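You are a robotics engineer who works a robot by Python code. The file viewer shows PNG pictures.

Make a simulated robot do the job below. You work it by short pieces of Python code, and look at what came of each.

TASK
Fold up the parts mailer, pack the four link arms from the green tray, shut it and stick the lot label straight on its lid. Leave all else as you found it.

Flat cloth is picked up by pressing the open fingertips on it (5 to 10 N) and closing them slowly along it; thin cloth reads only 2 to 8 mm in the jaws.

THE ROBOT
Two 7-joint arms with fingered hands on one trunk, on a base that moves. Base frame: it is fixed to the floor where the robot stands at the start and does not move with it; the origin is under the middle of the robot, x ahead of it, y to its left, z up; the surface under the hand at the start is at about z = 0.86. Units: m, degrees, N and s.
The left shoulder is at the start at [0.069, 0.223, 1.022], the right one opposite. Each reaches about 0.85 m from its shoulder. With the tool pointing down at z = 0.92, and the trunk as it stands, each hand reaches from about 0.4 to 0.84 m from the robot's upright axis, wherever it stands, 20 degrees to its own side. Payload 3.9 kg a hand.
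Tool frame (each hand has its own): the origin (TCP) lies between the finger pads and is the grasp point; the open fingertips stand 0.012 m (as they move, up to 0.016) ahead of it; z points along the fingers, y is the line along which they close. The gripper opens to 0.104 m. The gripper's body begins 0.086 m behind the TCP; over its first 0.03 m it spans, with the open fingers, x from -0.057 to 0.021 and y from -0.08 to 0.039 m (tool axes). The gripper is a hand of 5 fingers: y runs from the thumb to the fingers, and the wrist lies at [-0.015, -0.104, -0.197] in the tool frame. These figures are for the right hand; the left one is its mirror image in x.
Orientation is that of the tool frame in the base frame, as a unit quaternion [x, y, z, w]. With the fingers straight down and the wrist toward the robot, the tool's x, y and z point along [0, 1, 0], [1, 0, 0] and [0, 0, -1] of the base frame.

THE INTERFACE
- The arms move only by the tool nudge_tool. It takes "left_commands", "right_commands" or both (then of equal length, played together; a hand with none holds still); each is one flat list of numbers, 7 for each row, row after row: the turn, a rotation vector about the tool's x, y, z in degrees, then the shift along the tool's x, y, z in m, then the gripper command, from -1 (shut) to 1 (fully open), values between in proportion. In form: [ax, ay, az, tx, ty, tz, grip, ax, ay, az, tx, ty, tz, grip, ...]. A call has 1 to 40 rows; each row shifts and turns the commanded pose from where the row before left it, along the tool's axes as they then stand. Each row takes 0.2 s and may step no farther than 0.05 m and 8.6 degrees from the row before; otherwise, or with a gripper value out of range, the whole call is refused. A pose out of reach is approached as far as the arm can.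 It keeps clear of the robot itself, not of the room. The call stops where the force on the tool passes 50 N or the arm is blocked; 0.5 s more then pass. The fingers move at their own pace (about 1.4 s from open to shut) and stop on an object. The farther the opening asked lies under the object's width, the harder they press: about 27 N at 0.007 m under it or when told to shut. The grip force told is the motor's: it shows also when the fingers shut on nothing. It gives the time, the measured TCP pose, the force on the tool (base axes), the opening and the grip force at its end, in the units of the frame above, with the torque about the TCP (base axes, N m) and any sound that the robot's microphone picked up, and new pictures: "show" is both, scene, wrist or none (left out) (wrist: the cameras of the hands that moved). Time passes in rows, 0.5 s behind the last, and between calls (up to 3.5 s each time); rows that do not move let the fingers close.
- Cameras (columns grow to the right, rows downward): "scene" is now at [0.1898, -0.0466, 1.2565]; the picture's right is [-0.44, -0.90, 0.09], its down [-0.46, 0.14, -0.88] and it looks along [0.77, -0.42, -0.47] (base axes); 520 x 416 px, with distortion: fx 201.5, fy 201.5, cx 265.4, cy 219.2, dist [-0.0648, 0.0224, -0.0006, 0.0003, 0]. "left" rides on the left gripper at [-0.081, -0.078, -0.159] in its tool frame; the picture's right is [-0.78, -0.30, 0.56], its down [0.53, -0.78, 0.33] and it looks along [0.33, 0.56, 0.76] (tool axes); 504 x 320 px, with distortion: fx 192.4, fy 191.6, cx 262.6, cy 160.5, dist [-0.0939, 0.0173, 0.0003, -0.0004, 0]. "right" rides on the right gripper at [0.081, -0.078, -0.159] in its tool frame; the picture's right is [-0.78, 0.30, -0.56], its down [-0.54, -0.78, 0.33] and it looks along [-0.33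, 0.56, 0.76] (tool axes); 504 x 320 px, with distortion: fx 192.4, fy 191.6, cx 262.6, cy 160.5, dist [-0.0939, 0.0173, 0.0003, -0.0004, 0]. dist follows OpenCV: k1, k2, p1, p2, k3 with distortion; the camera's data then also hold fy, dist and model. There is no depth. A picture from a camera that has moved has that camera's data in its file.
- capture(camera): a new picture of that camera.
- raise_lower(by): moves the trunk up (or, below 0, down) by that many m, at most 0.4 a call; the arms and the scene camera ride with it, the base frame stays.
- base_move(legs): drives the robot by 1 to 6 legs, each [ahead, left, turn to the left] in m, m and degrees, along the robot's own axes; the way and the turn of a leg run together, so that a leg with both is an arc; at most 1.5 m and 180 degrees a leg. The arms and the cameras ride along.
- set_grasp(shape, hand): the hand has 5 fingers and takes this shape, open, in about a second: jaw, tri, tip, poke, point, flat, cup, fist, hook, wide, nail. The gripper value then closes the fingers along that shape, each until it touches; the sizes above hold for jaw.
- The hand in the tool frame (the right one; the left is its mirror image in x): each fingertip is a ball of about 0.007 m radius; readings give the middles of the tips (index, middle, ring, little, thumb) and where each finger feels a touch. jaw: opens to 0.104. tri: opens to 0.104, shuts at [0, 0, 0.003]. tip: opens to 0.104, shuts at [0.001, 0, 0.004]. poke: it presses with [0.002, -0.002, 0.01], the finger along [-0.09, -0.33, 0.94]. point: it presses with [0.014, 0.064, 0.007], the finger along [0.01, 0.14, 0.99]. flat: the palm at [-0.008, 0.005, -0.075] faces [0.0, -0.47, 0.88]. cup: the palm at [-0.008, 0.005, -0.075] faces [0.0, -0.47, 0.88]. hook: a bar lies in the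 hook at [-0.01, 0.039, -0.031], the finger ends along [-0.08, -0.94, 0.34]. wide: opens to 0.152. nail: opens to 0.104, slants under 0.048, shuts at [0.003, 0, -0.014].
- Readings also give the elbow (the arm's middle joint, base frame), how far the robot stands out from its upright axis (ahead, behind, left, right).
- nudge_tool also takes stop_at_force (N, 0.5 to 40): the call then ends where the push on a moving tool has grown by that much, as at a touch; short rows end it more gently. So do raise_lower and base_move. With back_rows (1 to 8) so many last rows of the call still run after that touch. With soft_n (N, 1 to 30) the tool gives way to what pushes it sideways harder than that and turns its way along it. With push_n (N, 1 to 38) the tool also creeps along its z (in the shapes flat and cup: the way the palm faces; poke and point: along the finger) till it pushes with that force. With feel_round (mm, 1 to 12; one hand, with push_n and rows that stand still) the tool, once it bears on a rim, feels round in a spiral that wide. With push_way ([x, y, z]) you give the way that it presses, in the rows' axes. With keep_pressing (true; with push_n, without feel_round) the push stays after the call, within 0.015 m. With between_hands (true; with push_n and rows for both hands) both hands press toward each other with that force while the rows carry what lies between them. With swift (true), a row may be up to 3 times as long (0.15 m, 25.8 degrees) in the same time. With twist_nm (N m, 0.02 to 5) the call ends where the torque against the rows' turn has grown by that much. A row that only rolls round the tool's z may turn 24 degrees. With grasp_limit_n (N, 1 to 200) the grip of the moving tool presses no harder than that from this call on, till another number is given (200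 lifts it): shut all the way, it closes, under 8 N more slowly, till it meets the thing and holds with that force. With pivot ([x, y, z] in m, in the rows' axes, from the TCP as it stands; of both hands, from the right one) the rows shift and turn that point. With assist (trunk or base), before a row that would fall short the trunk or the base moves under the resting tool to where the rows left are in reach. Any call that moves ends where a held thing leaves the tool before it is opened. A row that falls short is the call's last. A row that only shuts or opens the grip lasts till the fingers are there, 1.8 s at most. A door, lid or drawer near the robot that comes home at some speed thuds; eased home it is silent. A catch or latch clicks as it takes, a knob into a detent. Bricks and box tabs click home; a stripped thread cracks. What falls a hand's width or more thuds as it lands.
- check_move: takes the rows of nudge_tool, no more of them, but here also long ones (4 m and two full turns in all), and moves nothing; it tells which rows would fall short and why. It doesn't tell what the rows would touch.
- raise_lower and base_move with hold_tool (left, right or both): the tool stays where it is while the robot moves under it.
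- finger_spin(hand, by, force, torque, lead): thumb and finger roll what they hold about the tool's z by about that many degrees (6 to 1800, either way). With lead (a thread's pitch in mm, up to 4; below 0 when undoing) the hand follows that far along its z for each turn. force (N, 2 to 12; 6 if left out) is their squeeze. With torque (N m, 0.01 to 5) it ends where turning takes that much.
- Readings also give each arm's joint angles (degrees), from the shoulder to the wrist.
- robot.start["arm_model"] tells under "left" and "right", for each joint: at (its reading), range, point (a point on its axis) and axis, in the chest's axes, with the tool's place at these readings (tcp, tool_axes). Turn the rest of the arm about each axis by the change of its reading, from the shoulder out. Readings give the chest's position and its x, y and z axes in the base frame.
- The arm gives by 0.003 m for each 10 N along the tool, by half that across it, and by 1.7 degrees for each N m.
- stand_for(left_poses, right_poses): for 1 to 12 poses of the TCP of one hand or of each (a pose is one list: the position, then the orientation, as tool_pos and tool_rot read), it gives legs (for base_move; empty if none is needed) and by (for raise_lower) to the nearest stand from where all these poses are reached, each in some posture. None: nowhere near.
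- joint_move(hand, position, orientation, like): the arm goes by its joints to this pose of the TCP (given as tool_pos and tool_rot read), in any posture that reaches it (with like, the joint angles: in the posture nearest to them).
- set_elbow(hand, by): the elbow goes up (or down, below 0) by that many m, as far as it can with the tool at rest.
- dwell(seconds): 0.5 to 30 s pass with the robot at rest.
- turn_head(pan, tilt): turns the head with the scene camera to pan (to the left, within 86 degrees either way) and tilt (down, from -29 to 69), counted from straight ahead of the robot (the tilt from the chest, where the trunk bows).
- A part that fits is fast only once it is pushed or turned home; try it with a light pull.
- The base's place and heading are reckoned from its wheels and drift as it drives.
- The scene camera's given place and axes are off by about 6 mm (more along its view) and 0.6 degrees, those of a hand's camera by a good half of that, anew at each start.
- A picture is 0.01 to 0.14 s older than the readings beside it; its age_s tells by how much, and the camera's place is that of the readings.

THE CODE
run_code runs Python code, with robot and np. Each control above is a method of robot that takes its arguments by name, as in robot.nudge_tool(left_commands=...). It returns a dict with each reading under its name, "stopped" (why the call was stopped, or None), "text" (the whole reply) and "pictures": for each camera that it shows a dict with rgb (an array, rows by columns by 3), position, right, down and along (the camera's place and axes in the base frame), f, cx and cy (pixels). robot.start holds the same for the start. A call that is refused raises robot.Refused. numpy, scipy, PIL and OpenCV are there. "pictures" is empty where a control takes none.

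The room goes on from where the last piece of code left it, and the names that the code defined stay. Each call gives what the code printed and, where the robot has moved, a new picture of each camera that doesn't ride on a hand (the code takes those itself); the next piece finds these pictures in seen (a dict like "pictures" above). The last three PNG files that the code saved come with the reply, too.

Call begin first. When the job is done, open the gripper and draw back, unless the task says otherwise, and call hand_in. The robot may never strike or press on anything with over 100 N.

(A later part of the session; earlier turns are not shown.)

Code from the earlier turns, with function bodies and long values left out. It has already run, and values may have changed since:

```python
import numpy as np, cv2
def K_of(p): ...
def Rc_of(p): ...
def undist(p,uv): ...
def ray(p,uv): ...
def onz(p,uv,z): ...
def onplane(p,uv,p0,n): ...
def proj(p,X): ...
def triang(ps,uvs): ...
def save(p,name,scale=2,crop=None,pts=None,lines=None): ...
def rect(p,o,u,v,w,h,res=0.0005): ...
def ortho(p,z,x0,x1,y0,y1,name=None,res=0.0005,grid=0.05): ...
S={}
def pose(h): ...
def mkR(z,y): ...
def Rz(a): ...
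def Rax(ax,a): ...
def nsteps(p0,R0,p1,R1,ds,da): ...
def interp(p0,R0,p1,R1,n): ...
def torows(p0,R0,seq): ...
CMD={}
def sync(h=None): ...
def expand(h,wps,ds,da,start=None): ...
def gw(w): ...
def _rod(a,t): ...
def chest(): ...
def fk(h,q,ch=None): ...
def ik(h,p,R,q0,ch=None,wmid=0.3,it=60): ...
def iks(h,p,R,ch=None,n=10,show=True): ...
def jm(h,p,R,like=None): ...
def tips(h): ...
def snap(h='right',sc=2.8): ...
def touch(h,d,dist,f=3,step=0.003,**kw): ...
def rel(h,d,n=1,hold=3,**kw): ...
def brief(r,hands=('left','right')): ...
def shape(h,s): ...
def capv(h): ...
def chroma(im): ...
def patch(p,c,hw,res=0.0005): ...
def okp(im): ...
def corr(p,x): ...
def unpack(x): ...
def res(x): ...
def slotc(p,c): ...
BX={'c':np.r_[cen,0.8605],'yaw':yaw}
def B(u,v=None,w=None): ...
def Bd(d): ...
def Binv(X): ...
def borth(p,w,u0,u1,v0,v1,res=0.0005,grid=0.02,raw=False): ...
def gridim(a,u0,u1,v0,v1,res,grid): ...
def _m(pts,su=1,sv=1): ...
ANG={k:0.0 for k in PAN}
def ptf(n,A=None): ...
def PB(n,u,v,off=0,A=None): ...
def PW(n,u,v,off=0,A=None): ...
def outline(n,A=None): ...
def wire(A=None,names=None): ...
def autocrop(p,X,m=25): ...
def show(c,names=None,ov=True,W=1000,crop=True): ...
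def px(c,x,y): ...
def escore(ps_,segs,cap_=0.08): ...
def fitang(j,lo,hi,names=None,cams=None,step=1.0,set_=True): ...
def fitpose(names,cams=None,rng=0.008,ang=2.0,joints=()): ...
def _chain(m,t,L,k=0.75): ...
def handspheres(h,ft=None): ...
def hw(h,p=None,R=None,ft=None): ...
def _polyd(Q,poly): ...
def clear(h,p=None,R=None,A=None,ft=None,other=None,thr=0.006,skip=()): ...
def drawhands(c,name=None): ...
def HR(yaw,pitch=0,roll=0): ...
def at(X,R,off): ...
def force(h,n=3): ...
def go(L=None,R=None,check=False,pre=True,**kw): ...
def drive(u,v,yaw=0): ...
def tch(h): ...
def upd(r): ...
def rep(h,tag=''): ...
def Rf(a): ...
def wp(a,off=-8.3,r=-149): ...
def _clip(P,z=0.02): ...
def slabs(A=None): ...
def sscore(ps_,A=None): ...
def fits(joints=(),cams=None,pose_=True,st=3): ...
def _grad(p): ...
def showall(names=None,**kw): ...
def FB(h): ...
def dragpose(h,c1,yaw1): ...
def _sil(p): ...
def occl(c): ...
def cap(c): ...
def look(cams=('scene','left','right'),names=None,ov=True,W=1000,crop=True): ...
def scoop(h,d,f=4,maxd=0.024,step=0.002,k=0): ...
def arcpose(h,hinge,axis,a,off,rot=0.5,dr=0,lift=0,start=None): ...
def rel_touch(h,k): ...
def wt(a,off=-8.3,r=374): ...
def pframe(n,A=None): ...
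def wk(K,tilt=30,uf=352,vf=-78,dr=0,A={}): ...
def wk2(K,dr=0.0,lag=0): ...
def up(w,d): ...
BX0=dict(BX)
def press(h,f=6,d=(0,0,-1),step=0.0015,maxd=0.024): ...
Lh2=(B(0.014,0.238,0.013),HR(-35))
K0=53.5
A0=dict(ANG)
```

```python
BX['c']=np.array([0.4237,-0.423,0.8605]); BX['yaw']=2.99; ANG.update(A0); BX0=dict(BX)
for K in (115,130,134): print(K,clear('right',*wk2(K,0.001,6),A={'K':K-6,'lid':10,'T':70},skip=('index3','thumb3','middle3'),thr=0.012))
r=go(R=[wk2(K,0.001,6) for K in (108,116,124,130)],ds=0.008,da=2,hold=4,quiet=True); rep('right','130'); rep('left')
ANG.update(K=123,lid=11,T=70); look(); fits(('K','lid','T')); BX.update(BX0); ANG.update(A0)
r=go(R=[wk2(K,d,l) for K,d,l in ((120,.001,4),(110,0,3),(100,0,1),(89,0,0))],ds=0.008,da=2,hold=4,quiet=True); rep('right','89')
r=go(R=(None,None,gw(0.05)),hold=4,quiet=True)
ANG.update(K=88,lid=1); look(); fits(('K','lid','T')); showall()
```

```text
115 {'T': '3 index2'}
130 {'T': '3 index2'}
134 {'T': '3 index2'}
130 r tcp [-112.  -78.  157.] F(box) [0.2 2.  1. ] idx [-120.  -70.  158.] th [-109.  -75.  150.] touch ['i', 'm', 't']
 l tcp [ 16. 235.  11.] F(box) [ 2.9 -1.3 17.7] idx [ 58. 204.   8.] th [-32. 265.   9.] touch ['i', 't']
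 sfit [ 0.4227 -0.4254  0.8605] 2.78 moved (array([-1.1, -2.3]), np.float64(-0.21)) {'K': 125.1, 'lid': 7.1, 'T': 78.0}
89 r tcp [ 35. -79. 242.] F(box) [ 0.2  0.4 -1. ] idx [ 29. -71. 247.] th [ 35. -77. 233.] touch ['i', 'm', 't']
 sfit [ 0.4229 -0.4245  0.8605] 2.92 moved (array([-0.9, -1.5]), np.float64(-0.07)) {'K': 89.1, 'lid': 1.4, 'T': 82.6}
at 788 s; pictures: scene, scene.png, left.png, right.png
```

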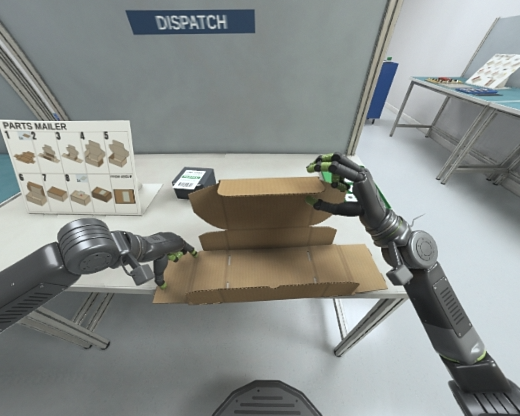

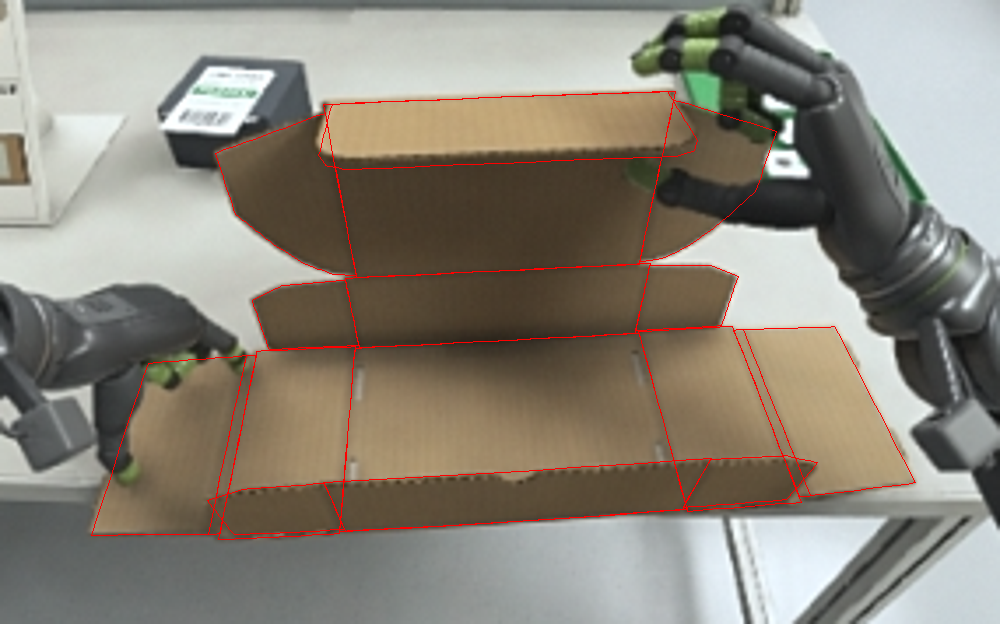

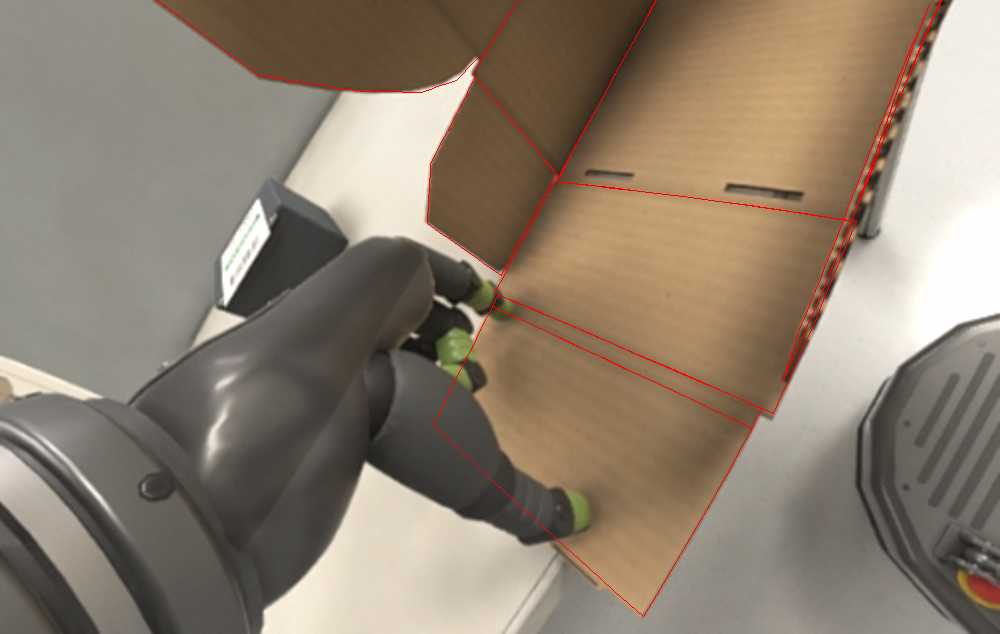

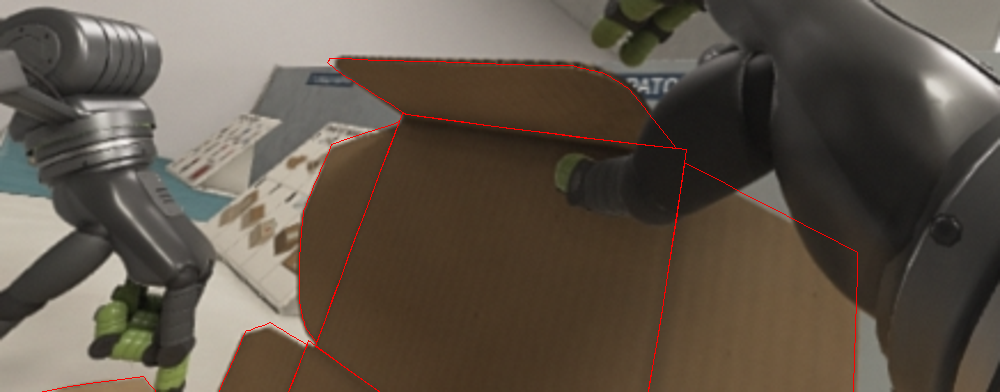

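```python
ANG['T']=78
p,R=CMD['right']
r=go(R=[(p+Bd([-0.01,-0.07,0]),R)],ds=0.015,quiet=True,free=True)
r=go(R=[(B(-0.06,-0.22,0.20),HR(50,20))],L=[(CMD['left'][0]+[0,0,0.04],None),(B(-0.01,0.20,0.12),HR(-75))],ds=0.015,quiet=True,free=True)
shape('right','tip'); r=go(R=(None,None,gw(0.07)),quiet=True); th=np.array(S['right_fingertips'][4])
look(); fits(('K','lid','F')); fitang('F',78,95,['F','FL','FR'],step=0.5); showall()
Lh=(B(0.005,0.045,0.012),HR(-90))
print(clear('left',*Lh,A={'F':128},skip=('index3','thumb3'),thr=0.012),clear('left',Lh[0]+[0,0,0.03],Lh[1],thr=0.012),clear('left',Lh[0]+Bd([-0.01,0.06,0.06]),Lh[1],thr=0.012)); iks('left',*Lh,n=0)
def Rf(a): return HR(np.interp(a,[80,130],[35,25]),np.interp(a,[80,130],[20,10]))
def wp(a,off=-8.3,r=-149): return (at(PW('F',r,-95,off,{'F':a}),Rf(a),th),Rf(a))
for a in (70,90,110,128): print(a,clear('right',*wp(a),A={'F':max(a,85)},other=Lh,thr=0.01)); iks('right',*wp(a),n=0)
```

```text
sfit [ 0.4233 -0.4223  0.8605] 2.76 moved (array([0.5, 2.2]), np.float64(-0.16)) {'K': 88.6, 'lid': 2.4, 'F': 84.6}
 fit F [(83.5, 2.04)]
{'DL': '10 wrist'} {'T': '-2 wrist'} {}
left [ 71.  37. -67. 109.  87. -68. -21.] margin 35 elbow [ 0.3  -0.01  1.01]
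70 {}
right no ik
90 {'F': '0 thumb3'}
right no ik
110 {'F': '0 thumb3'}
right [-45. 136.  47. 141.  35. -43.  93.] margin 3 elbow [ 0.23 -0.85  1.26]
128 {'F': '0 thumb3'}
right [-48. 139.  49. 135.  42. -44.  90.] margin 8 elbow [ 0.25 -0.84  1.26]
at 800 s; pictures: scene, scene.png, left.png, right.png
```

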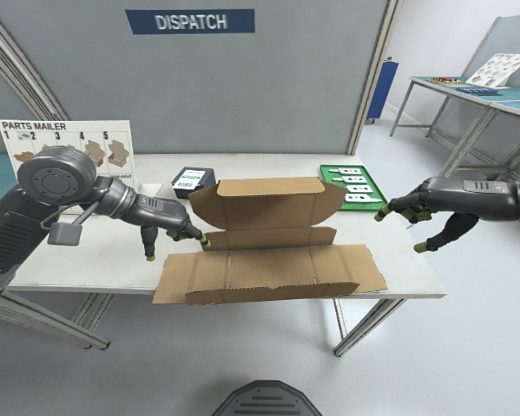

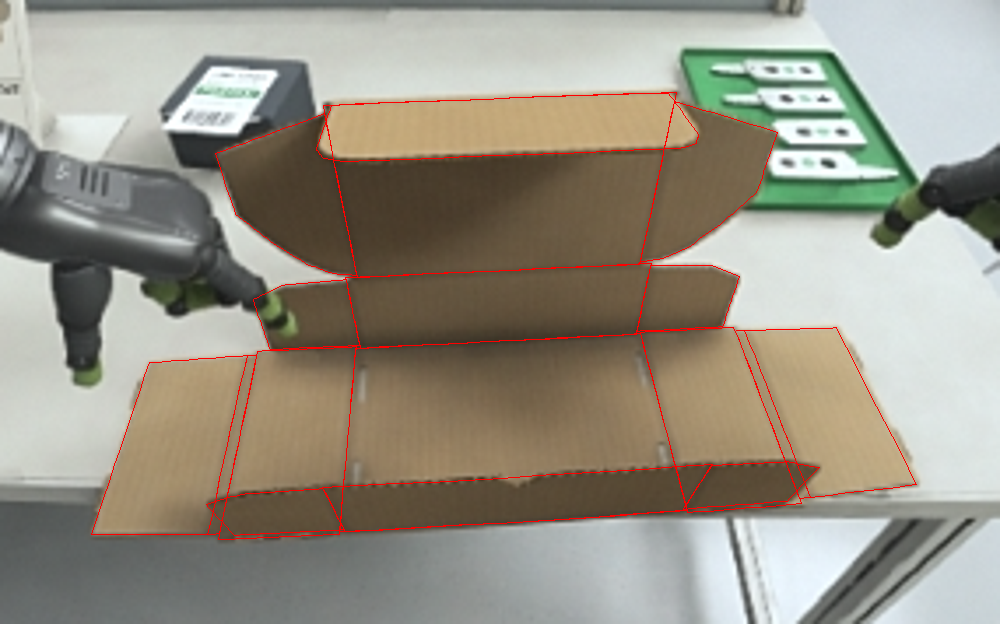

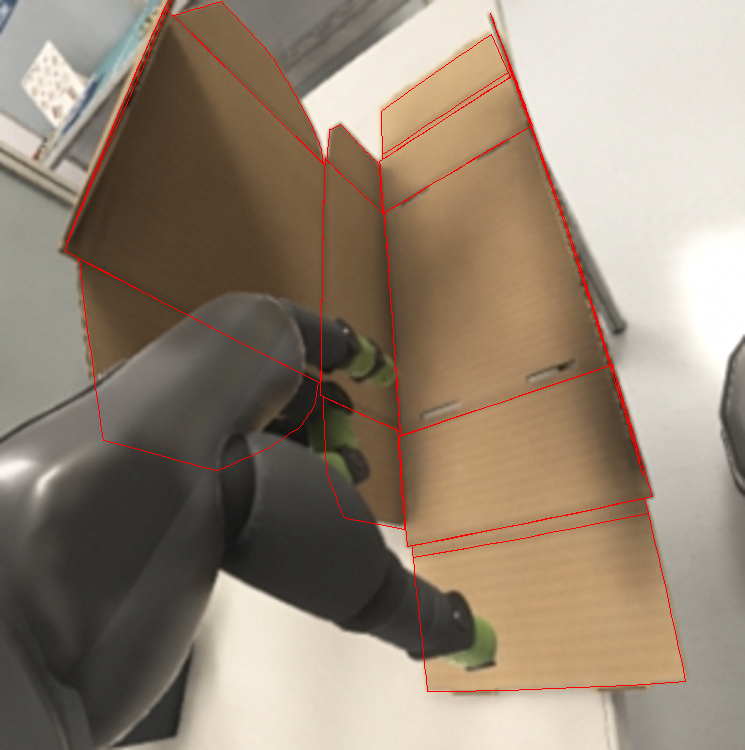

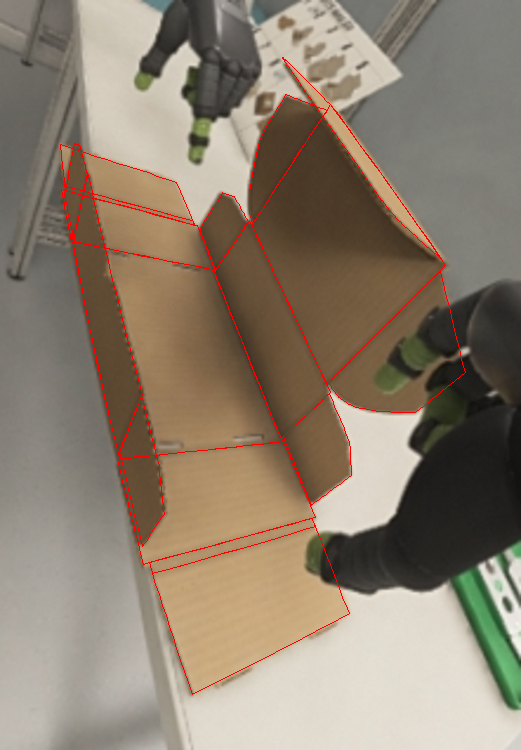

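```python
print(S['left_joint angles'],S['right_joint angles'],S['right_elbow'])
drive(-0.52,0)
upd(robot.turn_head(pan=0,tilt=33))
p_,R_=B(-0.12,-0.22,0.15),HR(45,15)
o=iks('right',p_,R_)
print(clear('left',thr=0.02),clear('right',thr=0.02))
```

```text
[59.7, 55.2, -31.4, 120.7, 95.7, -87.6, -14.2] [4.0, 91.7, 22.3, 128.8, 119.1, -49.9, -16.6] [0.0497, -0.956, 1.1282]
 drove None [-0.0946, -0.4462, 2.5] [-0.5184  0.0011 -0.0005]
right [ 42.  73. -15. 130.  90. -64.   4.] margin 14 elbow [ 0.04 -0.97  1.04]
right [-12. 102.  25. 130. 104. -36.  -1.] margin 14 elbow [ 0.   -0.98  1.18]
right [ -0. 133.  -4. 130.   5.  12. 108.] margin 14 elbow [-0.   -0.9   1.33]
right [  -1.  143.   -9.  130. -134.  -17. -110.] margin 4 elbow [ 0.01 -0.86  1.37]
{} {}
at 806 s; pictures: scene
```

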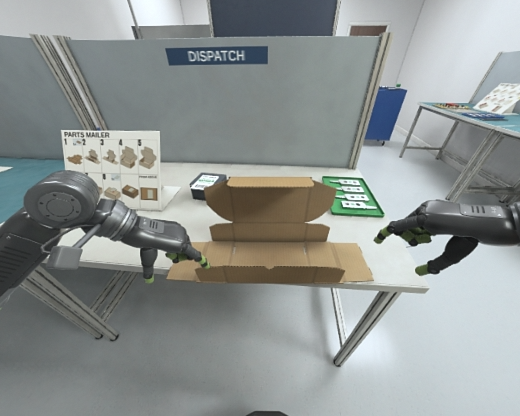

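```python
r=go(L=(B(-0.02,0.19,0.12),HR(-80)),R=(B(-0.13,-0.20,0.14),HR(45,15)),quiet=True,free=True)
look(); fits(('K','lid','F')); fitang('F',78,95,['F','FL','FR'],step=0.5)
Lh=(B(0.003,0.05,0.012),HR(-90))
w=[(B(-0.01,0.12,0.07),HR(-90)),(Lh[0]+[0,0,0.015],Lh[1])]
for x in w: print(clear('left',*x,thr=0.012))
r=go(L=w,ds=0.015,quiet=True,free=True)
r=go(L=[(Lh[0]+[0,0,-0.002],Lh[1])],ds=0.004,quiet=True,hold=2)
press('left',13); rep('left')
look(); fits(('F',))
r=go(R=[(wp(65)[0]+[0,0,0.04],wp(65)[1]),wp(68),wp(78)],ds=0.012,quiet=True,free=True)
r=go(R=[wp(a) for a in (90,100,110,118,124,128)],ds=0.005,da=4,hold=4,quiet=True); rep('right'); rep('left')
look(); ANG['F']=125; fitang('F',110,135,['F','FL','FR'],step=0.5)
r=go(R=[wp(a) for a in (115,100,85,72)],ds=0.006,da=4,hold=4,quiet=True); rep('right')
look(); fitang('F',78,100,['F','FL','FR'],step=0.5); fits(('F',)); showall()
```

```text
sfit [ 0.4254 -0.4232  0.8605] 2.88 moved (array([ 2.1, -1.1]), np.float64(0.11)) {'K': 88.5, 'lid': 3.2, 'F': 85.2}
 fit F [(82.0, 1.66), (84.5, 1.65)]
{}
{'T': '11 wrist'}
 press left went 0.0075 F [-0.39 -0.16 13.42] p(box) [0.0032 0.049  0.0117] [[-0.0026, 0.0555, 0.0107], None, None, None, [-0.0037, -0.0624, 0.0079]]
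 l tcp [ 3. 49. 12.] F(box) [-0.4 -0.1 13.4] idx [ 3. -2.  9.] th [  3. 106.  10.] touch ['i', 't']
 sfit [ 0.4261 -0.4228  0.8605] 2.78 moved (array([0.7, 0.4]), np.float64(-0.1)) {'F': 83.4}
 r tcp [ -2. -79.  76.] F(box) [-2.6 -0.4  0.8] idx [ 36. -60.  81.] th [-40. -96.  65.] touch ['t']
 l tcp [ 4. 48. 11.] F(box) [ 0.6 -0.5 13.4] idx [ 2. -3.  8.] th [  1. 105.   9.] touch ['i', 't']
 fit F [(123.0, 1.06)]
 r tcp [-76. -73.  87.] F(box) [-0.   0.1  0.3] idx [-43. -49.  99.] th [-109.  -96.   69.] touch []
 fit F [(96.0, 1.09), (89.0, 0.85)]
 sfit [ 0.4243 -0.4232  0.8605] 3.02 moved (array([-1.8, -0.3]), np.float64(0.25)) {'F': 96.3}
at 849 s; pictures: scene, scene.png, left.png, right.png
```

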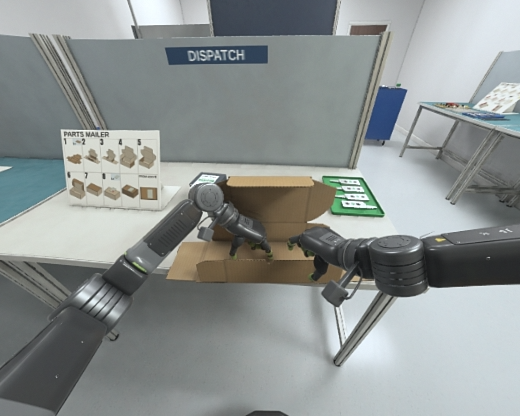

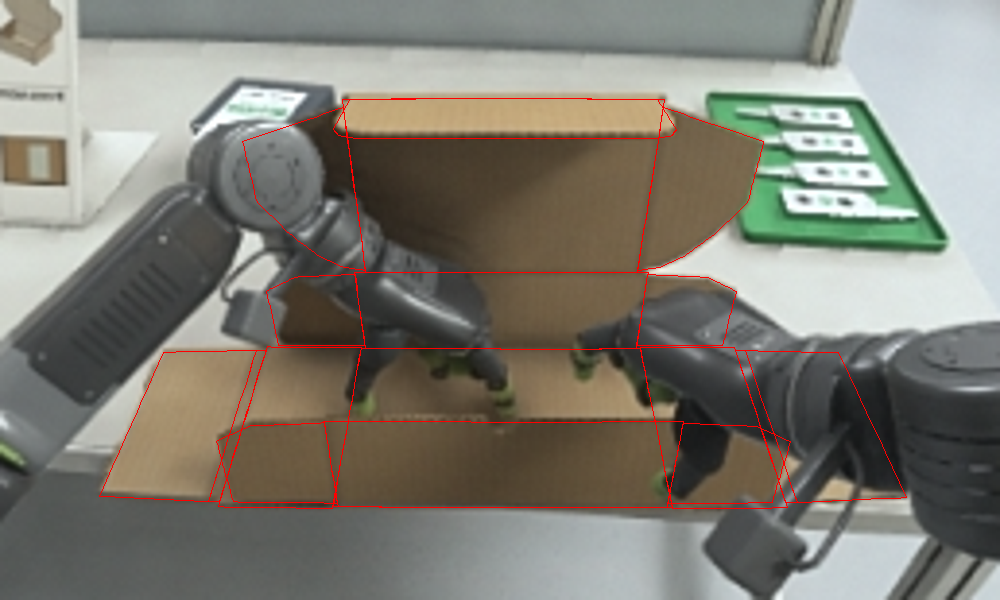

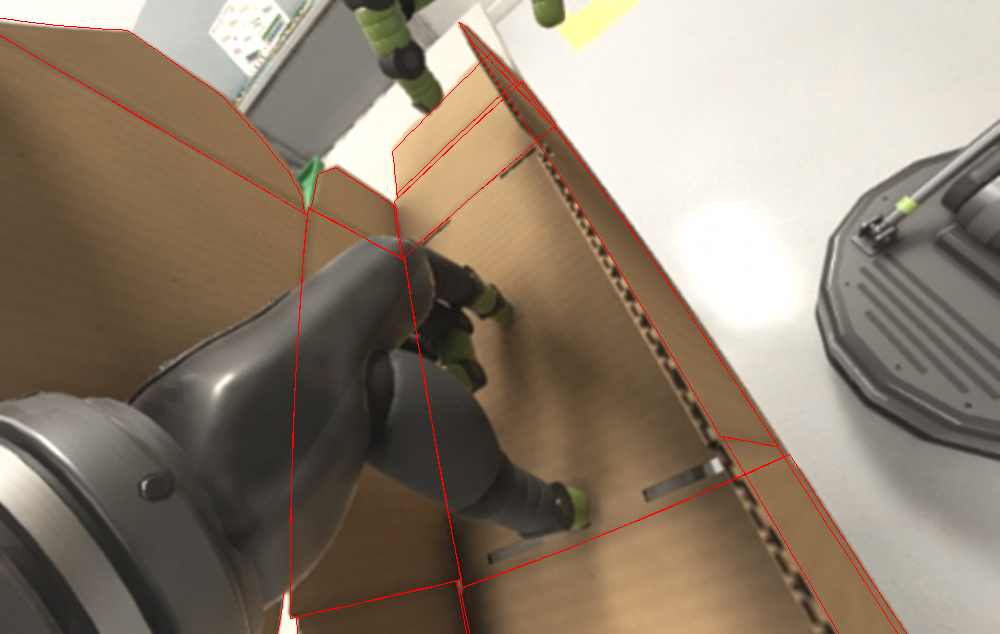

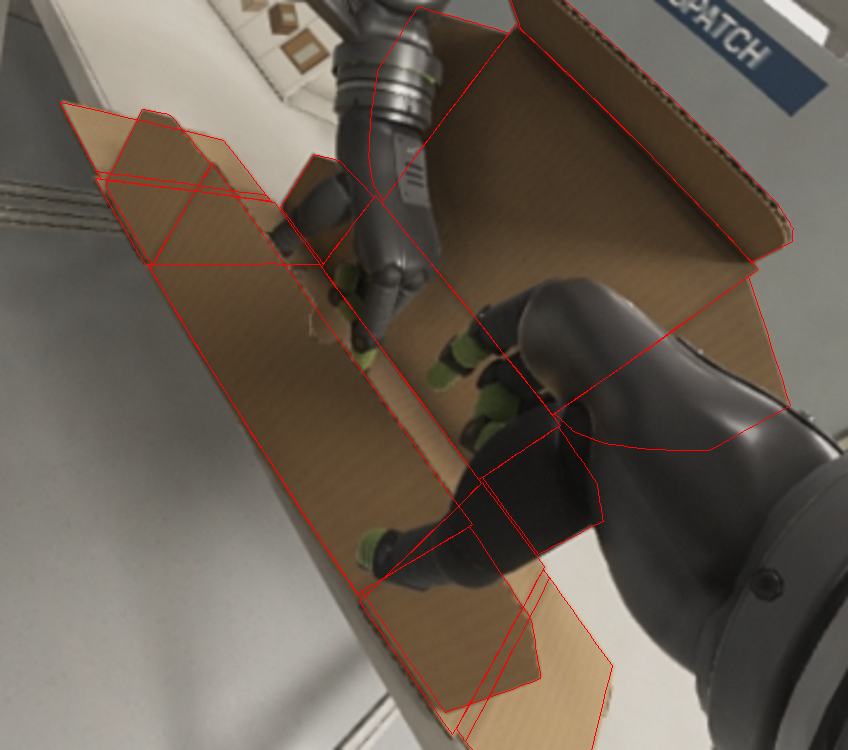

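```python
idx=np.array(S['right_fingertips'][0]); Rb=HR(35,5)
def wb(a): return (at(PW('F',-148,-55,8.3,{'F':a}),Rb,idx),Rb)
print(clear('right',*wb(100),thr=0.008),clear('right',*wb(80),A={'F':80},thr=0.008))
r=go(R=[(wb(108)[0]+[0,0,0.02],Rb),wb(106)],ds=0.008,quiet=True,free=True)
for a in (83,78,73):
    r=go(R=[wb(95),wb(a)],ds=0.004,hold=3,quiet=True); rep('right',str(a))
    r=go(R=[wb(95),wb(104)],ds=0.005,hold=3,quiet=True)
    look(); fitang('F',80,100,['F','FL','FR'],step=0.5); fits(('F',),pose_=False)
    if ANG['F']<91.6: break
showall()
```

```text
{'F': '5 index3'} {'F': '0 index3'}
83 r tcp [-111.  -80.   74.] F(box) [ 0.7  0.  -0.1] idx [-76. -55.  75.] th [-146. -104.   67.] touch ['i']
 fit F [(88.0, 1.23), (86.0, 1.16), (100.0, 0.37)]
 sfit [ 0.4243 -0.4232  0.8605] 3.02 moved  {'F': 87.0}
at 862 s; pictures: scene, scene.png, left.png, right.png
```

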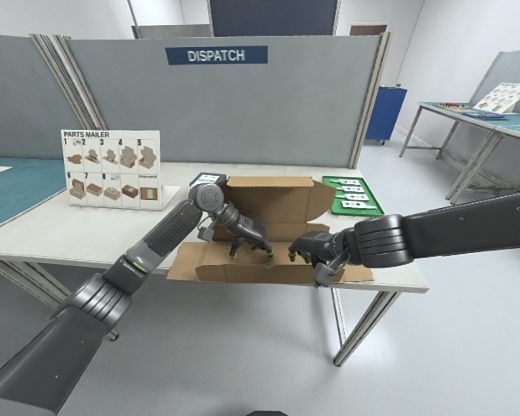

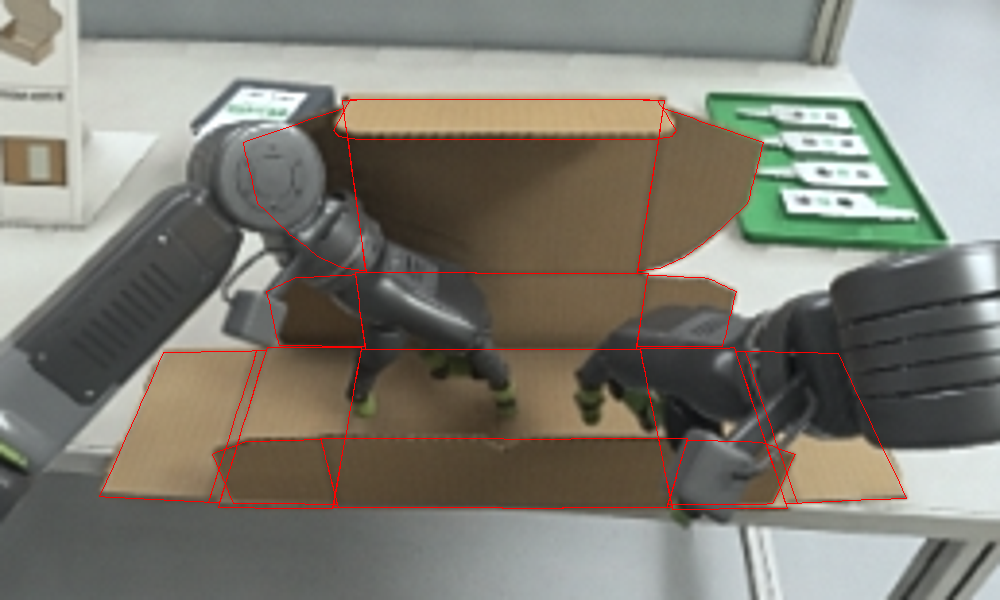

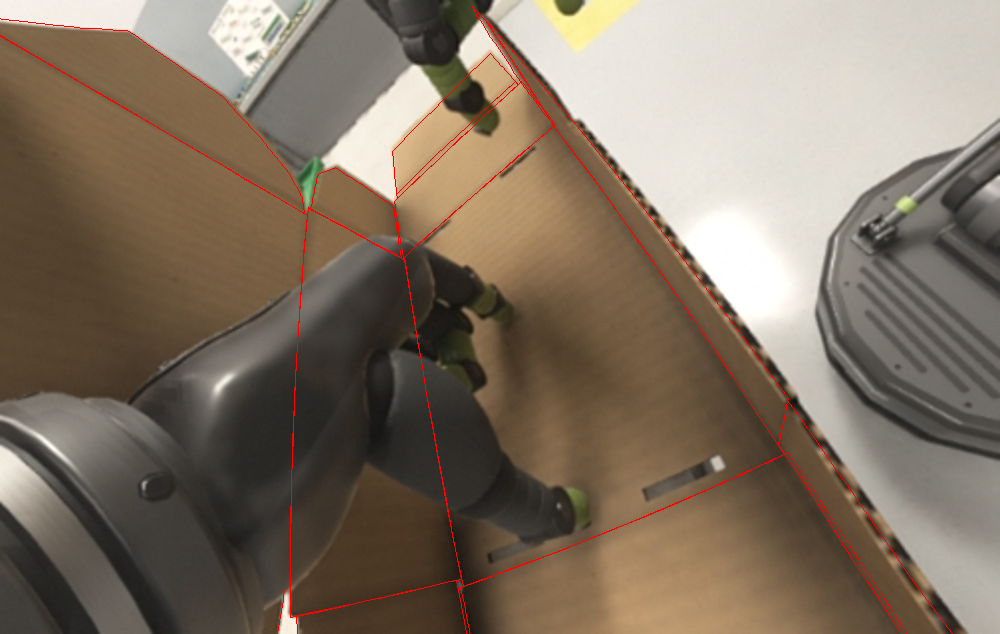

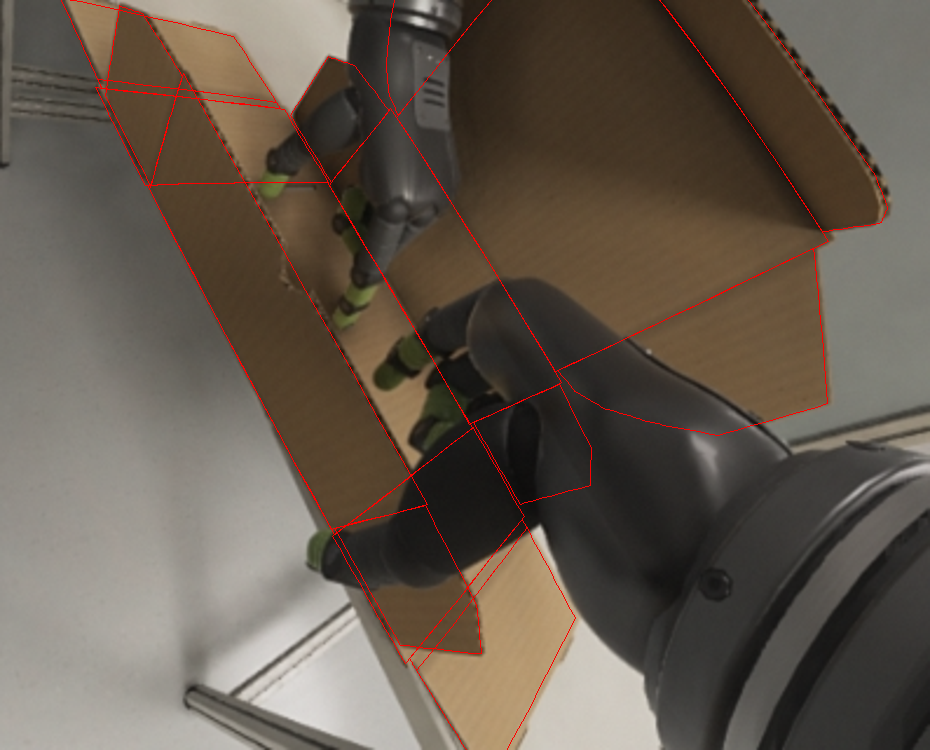

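```python
r=go(R=[(wb(104)[0]+[0,0,0.03],Rb),(wp(72)[0]+[0,0,0.03],wp(72)[1]),wp(74)],ds=0.01,quiet=True,free=True)
r=go(R=[wp(a) for a in (90,100,110,116,121)],ds=0.005,da=4,hold=3,quiet=True); rep('right')
r=go(R=[wp(a) for a in (110,100,85,72)],ds=0.006,da=4,hold=3,quiet=True)
look(); fitang('F',80,100,['F','FL','FR'],step=0.5); fits(('F',),pose_=False); showall()
print(S['right_joint angles'],S['right_elbow'])
```

```text
r tcp [-10. -76.  81.] F(box) [-1.9 -0.1  0.3] idx [ 28. -57.  87.] th [-47. -95.  69.] touch ['t']
 fit F [(98.0, 1.28), (91.0, 1.16)]
 sfit [ 0.4243 -0.4232  0.8605] 3.02 moved  {'F': 96.6}
[-56.3, 132.4, 54.2, 133.1, 29.7, -39.5, 86.2] [0.1702, -0.8867, 1.21]
at 878 s; pictures: scene, scene.png, left.png, right.png
```

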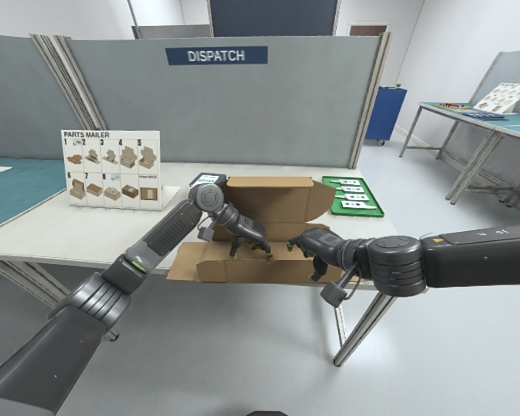

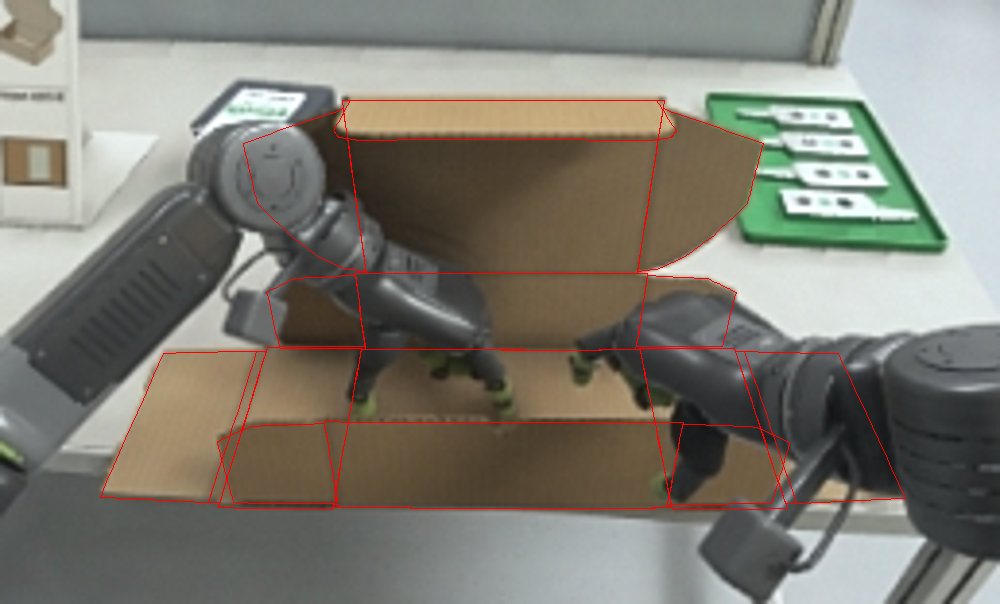

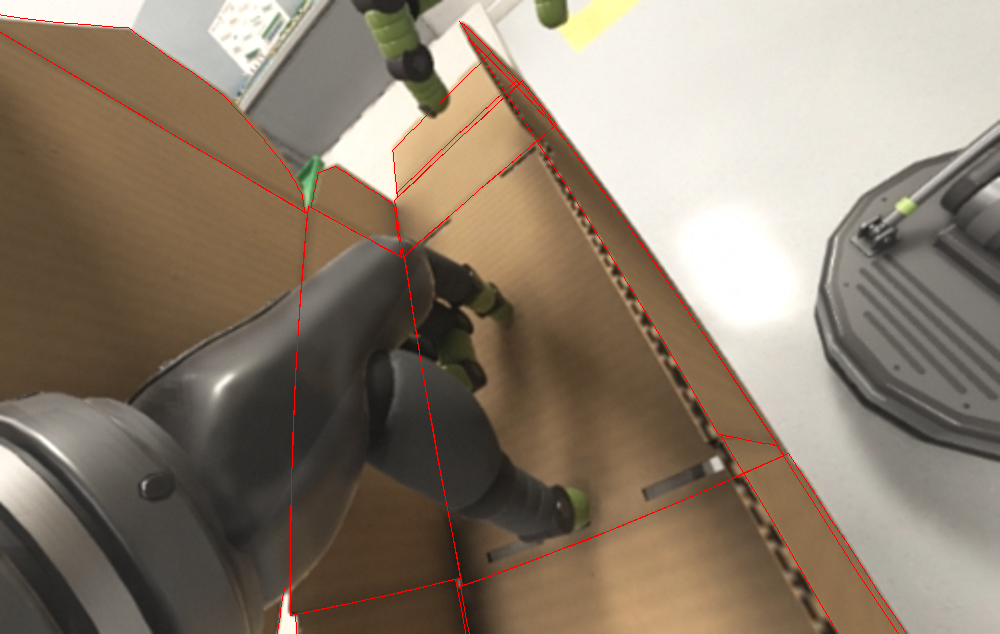

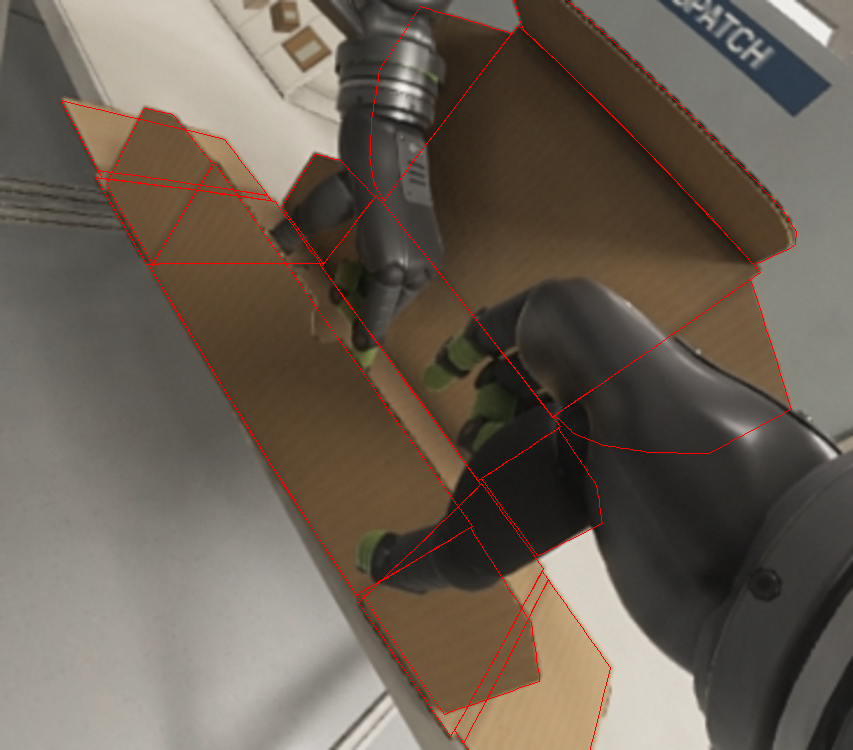

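```python
r=go(R=[(wp(72)[0]+[0,0,0.03],wp(72)[1]),(wb(108)[0]+[0,0,0.03],Rb),wb(106)],ds=0.01,quiet=True,free=True)
r=go(R=[wb(95),wb(88)],ds=0.003,hold=3,quiet=True)
r=go(R=[wb(95),wb(104)],ds=0.005,hold=3,quiet=True)
look(); ANG['F']=90; fits(('F',),pose_=False)
r=go(R=[(wb(104)[0]+[0,0,0.04],Rb),(B(-0.08,-0.24,0.14),HR(60,15))],ds=0.015,quiet=True,free=True)
r=upd(robot.set_elbow(hand='right',by=-0.2)); print(S['right_joint angles'],S['right_elbow'],r['stopped'])
shape('right','point'); pt=np.array(S['right_fingertips'][0]); print(S['right_fingertips']); sync('right')
def wear(h,n,a,off=-8.5,along=60,hgt=42):
    s=1 if n[1]=='L' else -1; f=-1 if n[0]=='F' else 1
    yaw=np.interp(a,[0,115],[50,100] if n[0]=='F' else [112,72]); R=HR(-s*yaw,25)
    tip=np.array(PT[h]); return (at(PW(n,f*(76.5+hgt),s*(113.5+along),off,{n:a}),R,tip),R)
PT={'right':pt}
q=np.array(S['right_joint angles'])
for n in ('FR','KR'):
    for a in (-12,0,30,60,90,116):
        w=wear('right',n,a); q,e,mg,pts=ik('right',*w,q)
        print(n,a,np.round(q),'%.3f %.0f'%(e,mg),clear('right',*w,A={n:max(a,0)},thr=0.01))
```

```text
sfit [ 0.4243 -0.4232  0.8605] 3.02 moved  {'F': 90.1}
[-57.8, 103.1, 70.9, 112.5, 124.6, -48.0, -34.9] [0.0511, -0.9759, 1.1399] None
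[[0.0132, 0.0662, -0.0014], [-0.0101, -0.0073, -0.0514], [-0.0251, -0.0098, -0.057], [-0.037, -0.0106, -0.0612], [0.0186, 0.0344, -0.0269]]
FR -12 [-31.  94.  15. 128. 120. -12. -46.] 0.000 16 {}
FR 0 [-41.  96.  24. 125. 129. -11. -53.] 0.000 19 {'FR': '0 index3'}
FR 30 [-64. 106.  49. 108. 161. -28. -87.] 0.000 2 {'FR': '0 index3'}
FR 60 [-66. 119.  56.  92. 164. -44. -96.] 0.053 0 {'FR': '0 index3'}
FR 90 [ -66.  130.   59.   78.  164.  -58. -100.] 0.093 0 {'FR': '0 index3'}
FR 116 [ -66.  139.   61.   68.  164.  -68. -103.] 0.115 0 {'FR': '0 index3'}
KR -12 [ -66.  147.   74.    2.  164. -115. -120.] 0.336 0 {}
KR 0 [ -66.  147.   72.    2.  164. -115. -119.] 0.328 0 {'KR': '0 index3'}
KR 30 [ -66.  147.   85.    2.  149. -115. -127.] 0.324 0 {'KR': '0 index3'}
KR 60 [ -66.  147.   82.    2.  148. -115. -138.] 0.345 0 {'KR': '0 index3'}
KR 90 [ -66.  147.   81.    2.  149. -115. -147.] 0.386 0 {'KR': '0 index3'}
KR 116 [ -66.  147.   81.    2.  150. -115. -152.] 0.424 0 {'KR': '0 index3'}
at 899 s; pictures: scene, scene.png, left.png, right.png
```

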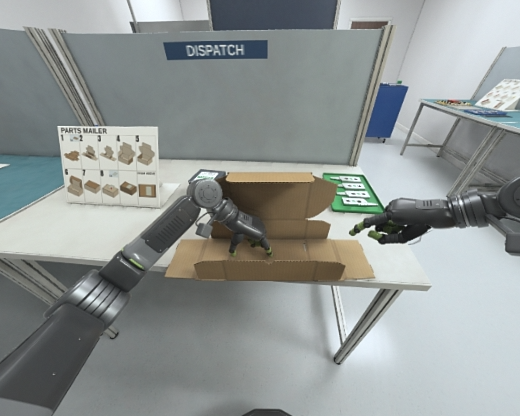

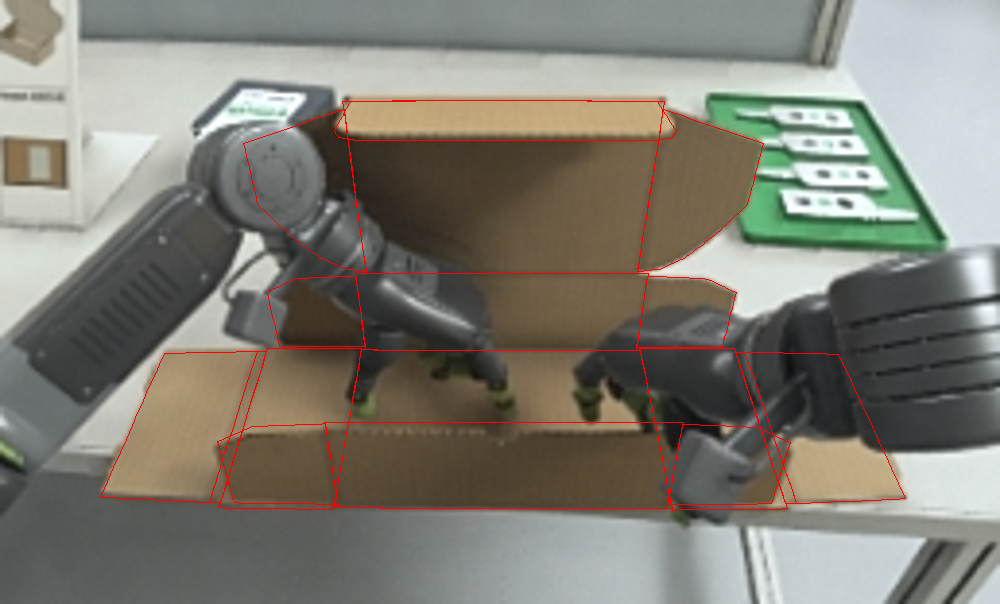

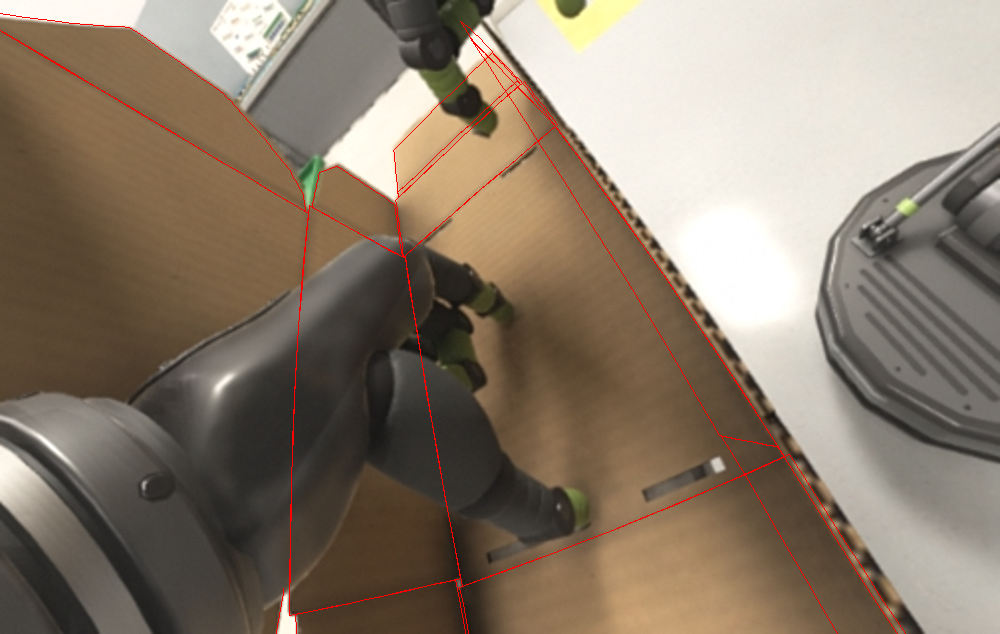

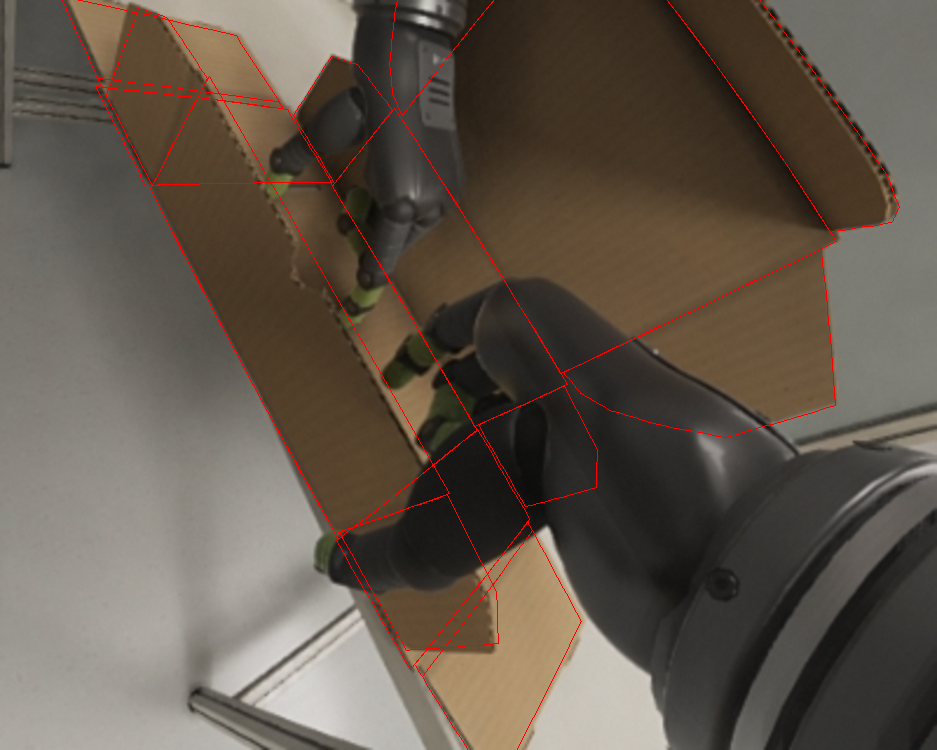

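```python
def wear(h,n,a,off=-8.5,along=60,hgt=42):
    s=1 if n[1]=='L' else -1; f=-1 if n[0]=='F' else 1
    yaw=np.interp(a,[0,115],[60,92] if n[0]=='F' else [100,70]); R=HR(-s*yaw,20)
    tip=np.array(PT[h]); return (at(PW(n,f*(76.5+hgt),s*(113.5+along),off,{n:a}),R,tip),R)
t,Rc=chest(); print(Binv(t))
for du in (0.07,0.11):
    ch=(t+Bd([du,0,0]),Rc); q=np.array([50,45,-35,95,100,-60,-30.])
    for n in ('FR','KR'):
        for a in (-14,30,90,116):
            w=wear('right',n,a); q,e,mg,pts=ik('right',*w,q,ch)
            print(du,n,a,np.round(q),'%.3f %.0f'%(e,mg),np.round(Binv(pts[3])*1000),clear('right',*w,A={n:max(a,0)},thr=0.01))
```

```text
[-0.5225  0.0055  0.2463]
0.07 FR -14 [ 57.  97. -71. 133. 126. -25. -56.] 0.000 11 [-428. -543.  260.] {}
0.07 FR 30 [ 38.  82. -42. 118. 125. -43. -58.] 0.000 26 [-374. -539.  203.] {'FR': '0 index3'}
0.07 FR 90 [ 44.  52. -31. 100. 110. -74. -57.] 0.000 41 [-275. -470.   89.] {'FR': '0 index3'}
0.07 FR 116 [ 50.  47. -36.  96. 111. -78. -60.] 0.000 37 [-245. -450.   89.] {'FR': '0 index3'}
0.07 KR -14 [  77.   30.  -50.   35.  113. -101.  -93.] 0.000 14 [-135. -366.  162.] {}
0.07 KR 30 [ 62.  44. -42.  69. 115. -89. -76.] 0.000 26 [-205. -436.  120.] {'KR': '0 index3'}
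0.07 KR 90 [ 43.  51. -29. 100. 104. -70. -50.] 0.000 44 [-274. -466.   84.] {'KR': '0 index3'}
0.07 KR 116 [ 41.  51. -29. 108.  96. -63. -38.] 0.000 36 [-280. -465.   78.] {'KR': '0 index3'}
0.11 FR -14 [ 75. 103. -91. 139. 125. -26. -58.] 0.000 5 [-430. -539.  263.] {}
0.11 FR 30 [ 63.  91. -73. 125. 133. -36. -65.] 0.000 19 [-363. -544.  241.] {'FR': '0 index3'}
0.11 FR 90 [ 40.  61. -33. 109. 115. -67. -57.] 0.000 35 [-268. -497.  113.] {'FR': '0 index3'}
0.11 FR 116 [ 43.  52. -33. 106. 111. -75. -57.] 0.000 38 [-235. -468.   86.] {'FR': '0 index3'}
0.11 KR -14 [ 70.  39. -49.  56. 118. -96. -85.] 0.000 19 [-133. -412.  140.] {}
0.11 KR 30 [ 55.  50. -38.  81. 117. -86. -72.] 0.000 29 [-199. -459.  111.] {'KR': '0 index3'}
0.11 KR 90 [ 35.  56. -24. 109. 105. -67. -48.] 0.000 35 [-267. -482.   85.] {'KR': '0 index3'}
0.11 KR 116 [ 34.  55. -25. 117.  96. -60. -35.] 0.000 27 [-271. -481.   80.] {'KR': '0 index3'}
at 899 s; pictures: none, as the robot has not moved
```

```python
Rp=HR(70,15); pp=B(-0.15,-0.33,0.20)
r=go(R=(pp,Rp),quiet=True,free=True); print(S['right_joint angles'])
o=iks('right',pp,Rp)
for i in range(2):
    r=upd(robot.set_elbow(hand='right',by=-0.15)); print(S['right_joint angles'],S['right_elbow'])
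```

```text
[-46.9, 91.1, 73.8, 105.9, 136.7, -75.9, -49.8]
right [ 81.  89. -54. 105. -44.  77. 130.] margin 38 elbow [-0.01 -0.99  1.11]
right [ 14. 113.  -7. 105. -18.  63. 107.] margin 34 elbow [-0.04 -0.97  1.24]
right [ 37.  77.  -0. 105. 126. -86. -41.] margin 29 elbow [ 0.02 -0.98  1.06]
right [ -9.  92.  34. 105. 138. -75. -52.] margin 26 elbow [-0.01 -0.99  1.13]
[-46.9, 91.2, 73.8, 105.9, 136.7, -75.9, -49.8] [-0.0122, -0.9925, 1.1208]
[-46.9, 91.2, 73.8, 105.9, 136.7, -75.9, -49.8] [-0.0122, -0.9925, 1.1208]
at 905 s; pictures: scene
```

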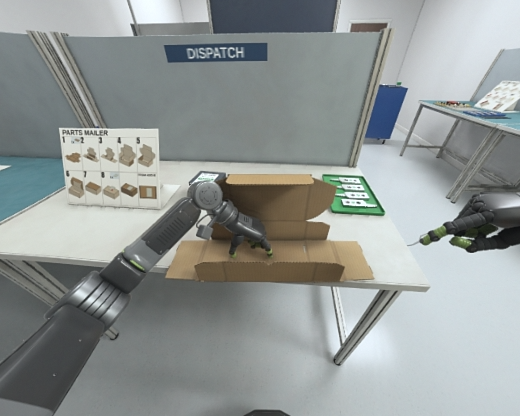

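```python
r=jm('right',pp+Bd([0.0,0.02,-0.03]),Rp,like=[55,65,-25,105,118,-88,-38]); print(S['right_elbow']); 
cl=CMD['left']
rep('left')
```

```text
t=910.5 stopped=None
 r p=[ 0.2916 -0.7411  1.0338] F=[ 0.1 -0.2  1.2] w=0.0961 gf=0.1 q=[-52.  90.  76. 111. 135. -71. -50.]
  | left_touch: [[-0.003, 0.055, 0.01], -, -, -, [0.0007, -0.0598, 0.0076]]
[-0.0097, -0.9905, 1.1105]
 l tcp [ 5. 50. 11.] F(box) [0.6 2.3 5.2] idx [ 4. -1.  8.] th [  6. 110.   9.] touch ['i', 't']
at 911 s; pictures: scene
```

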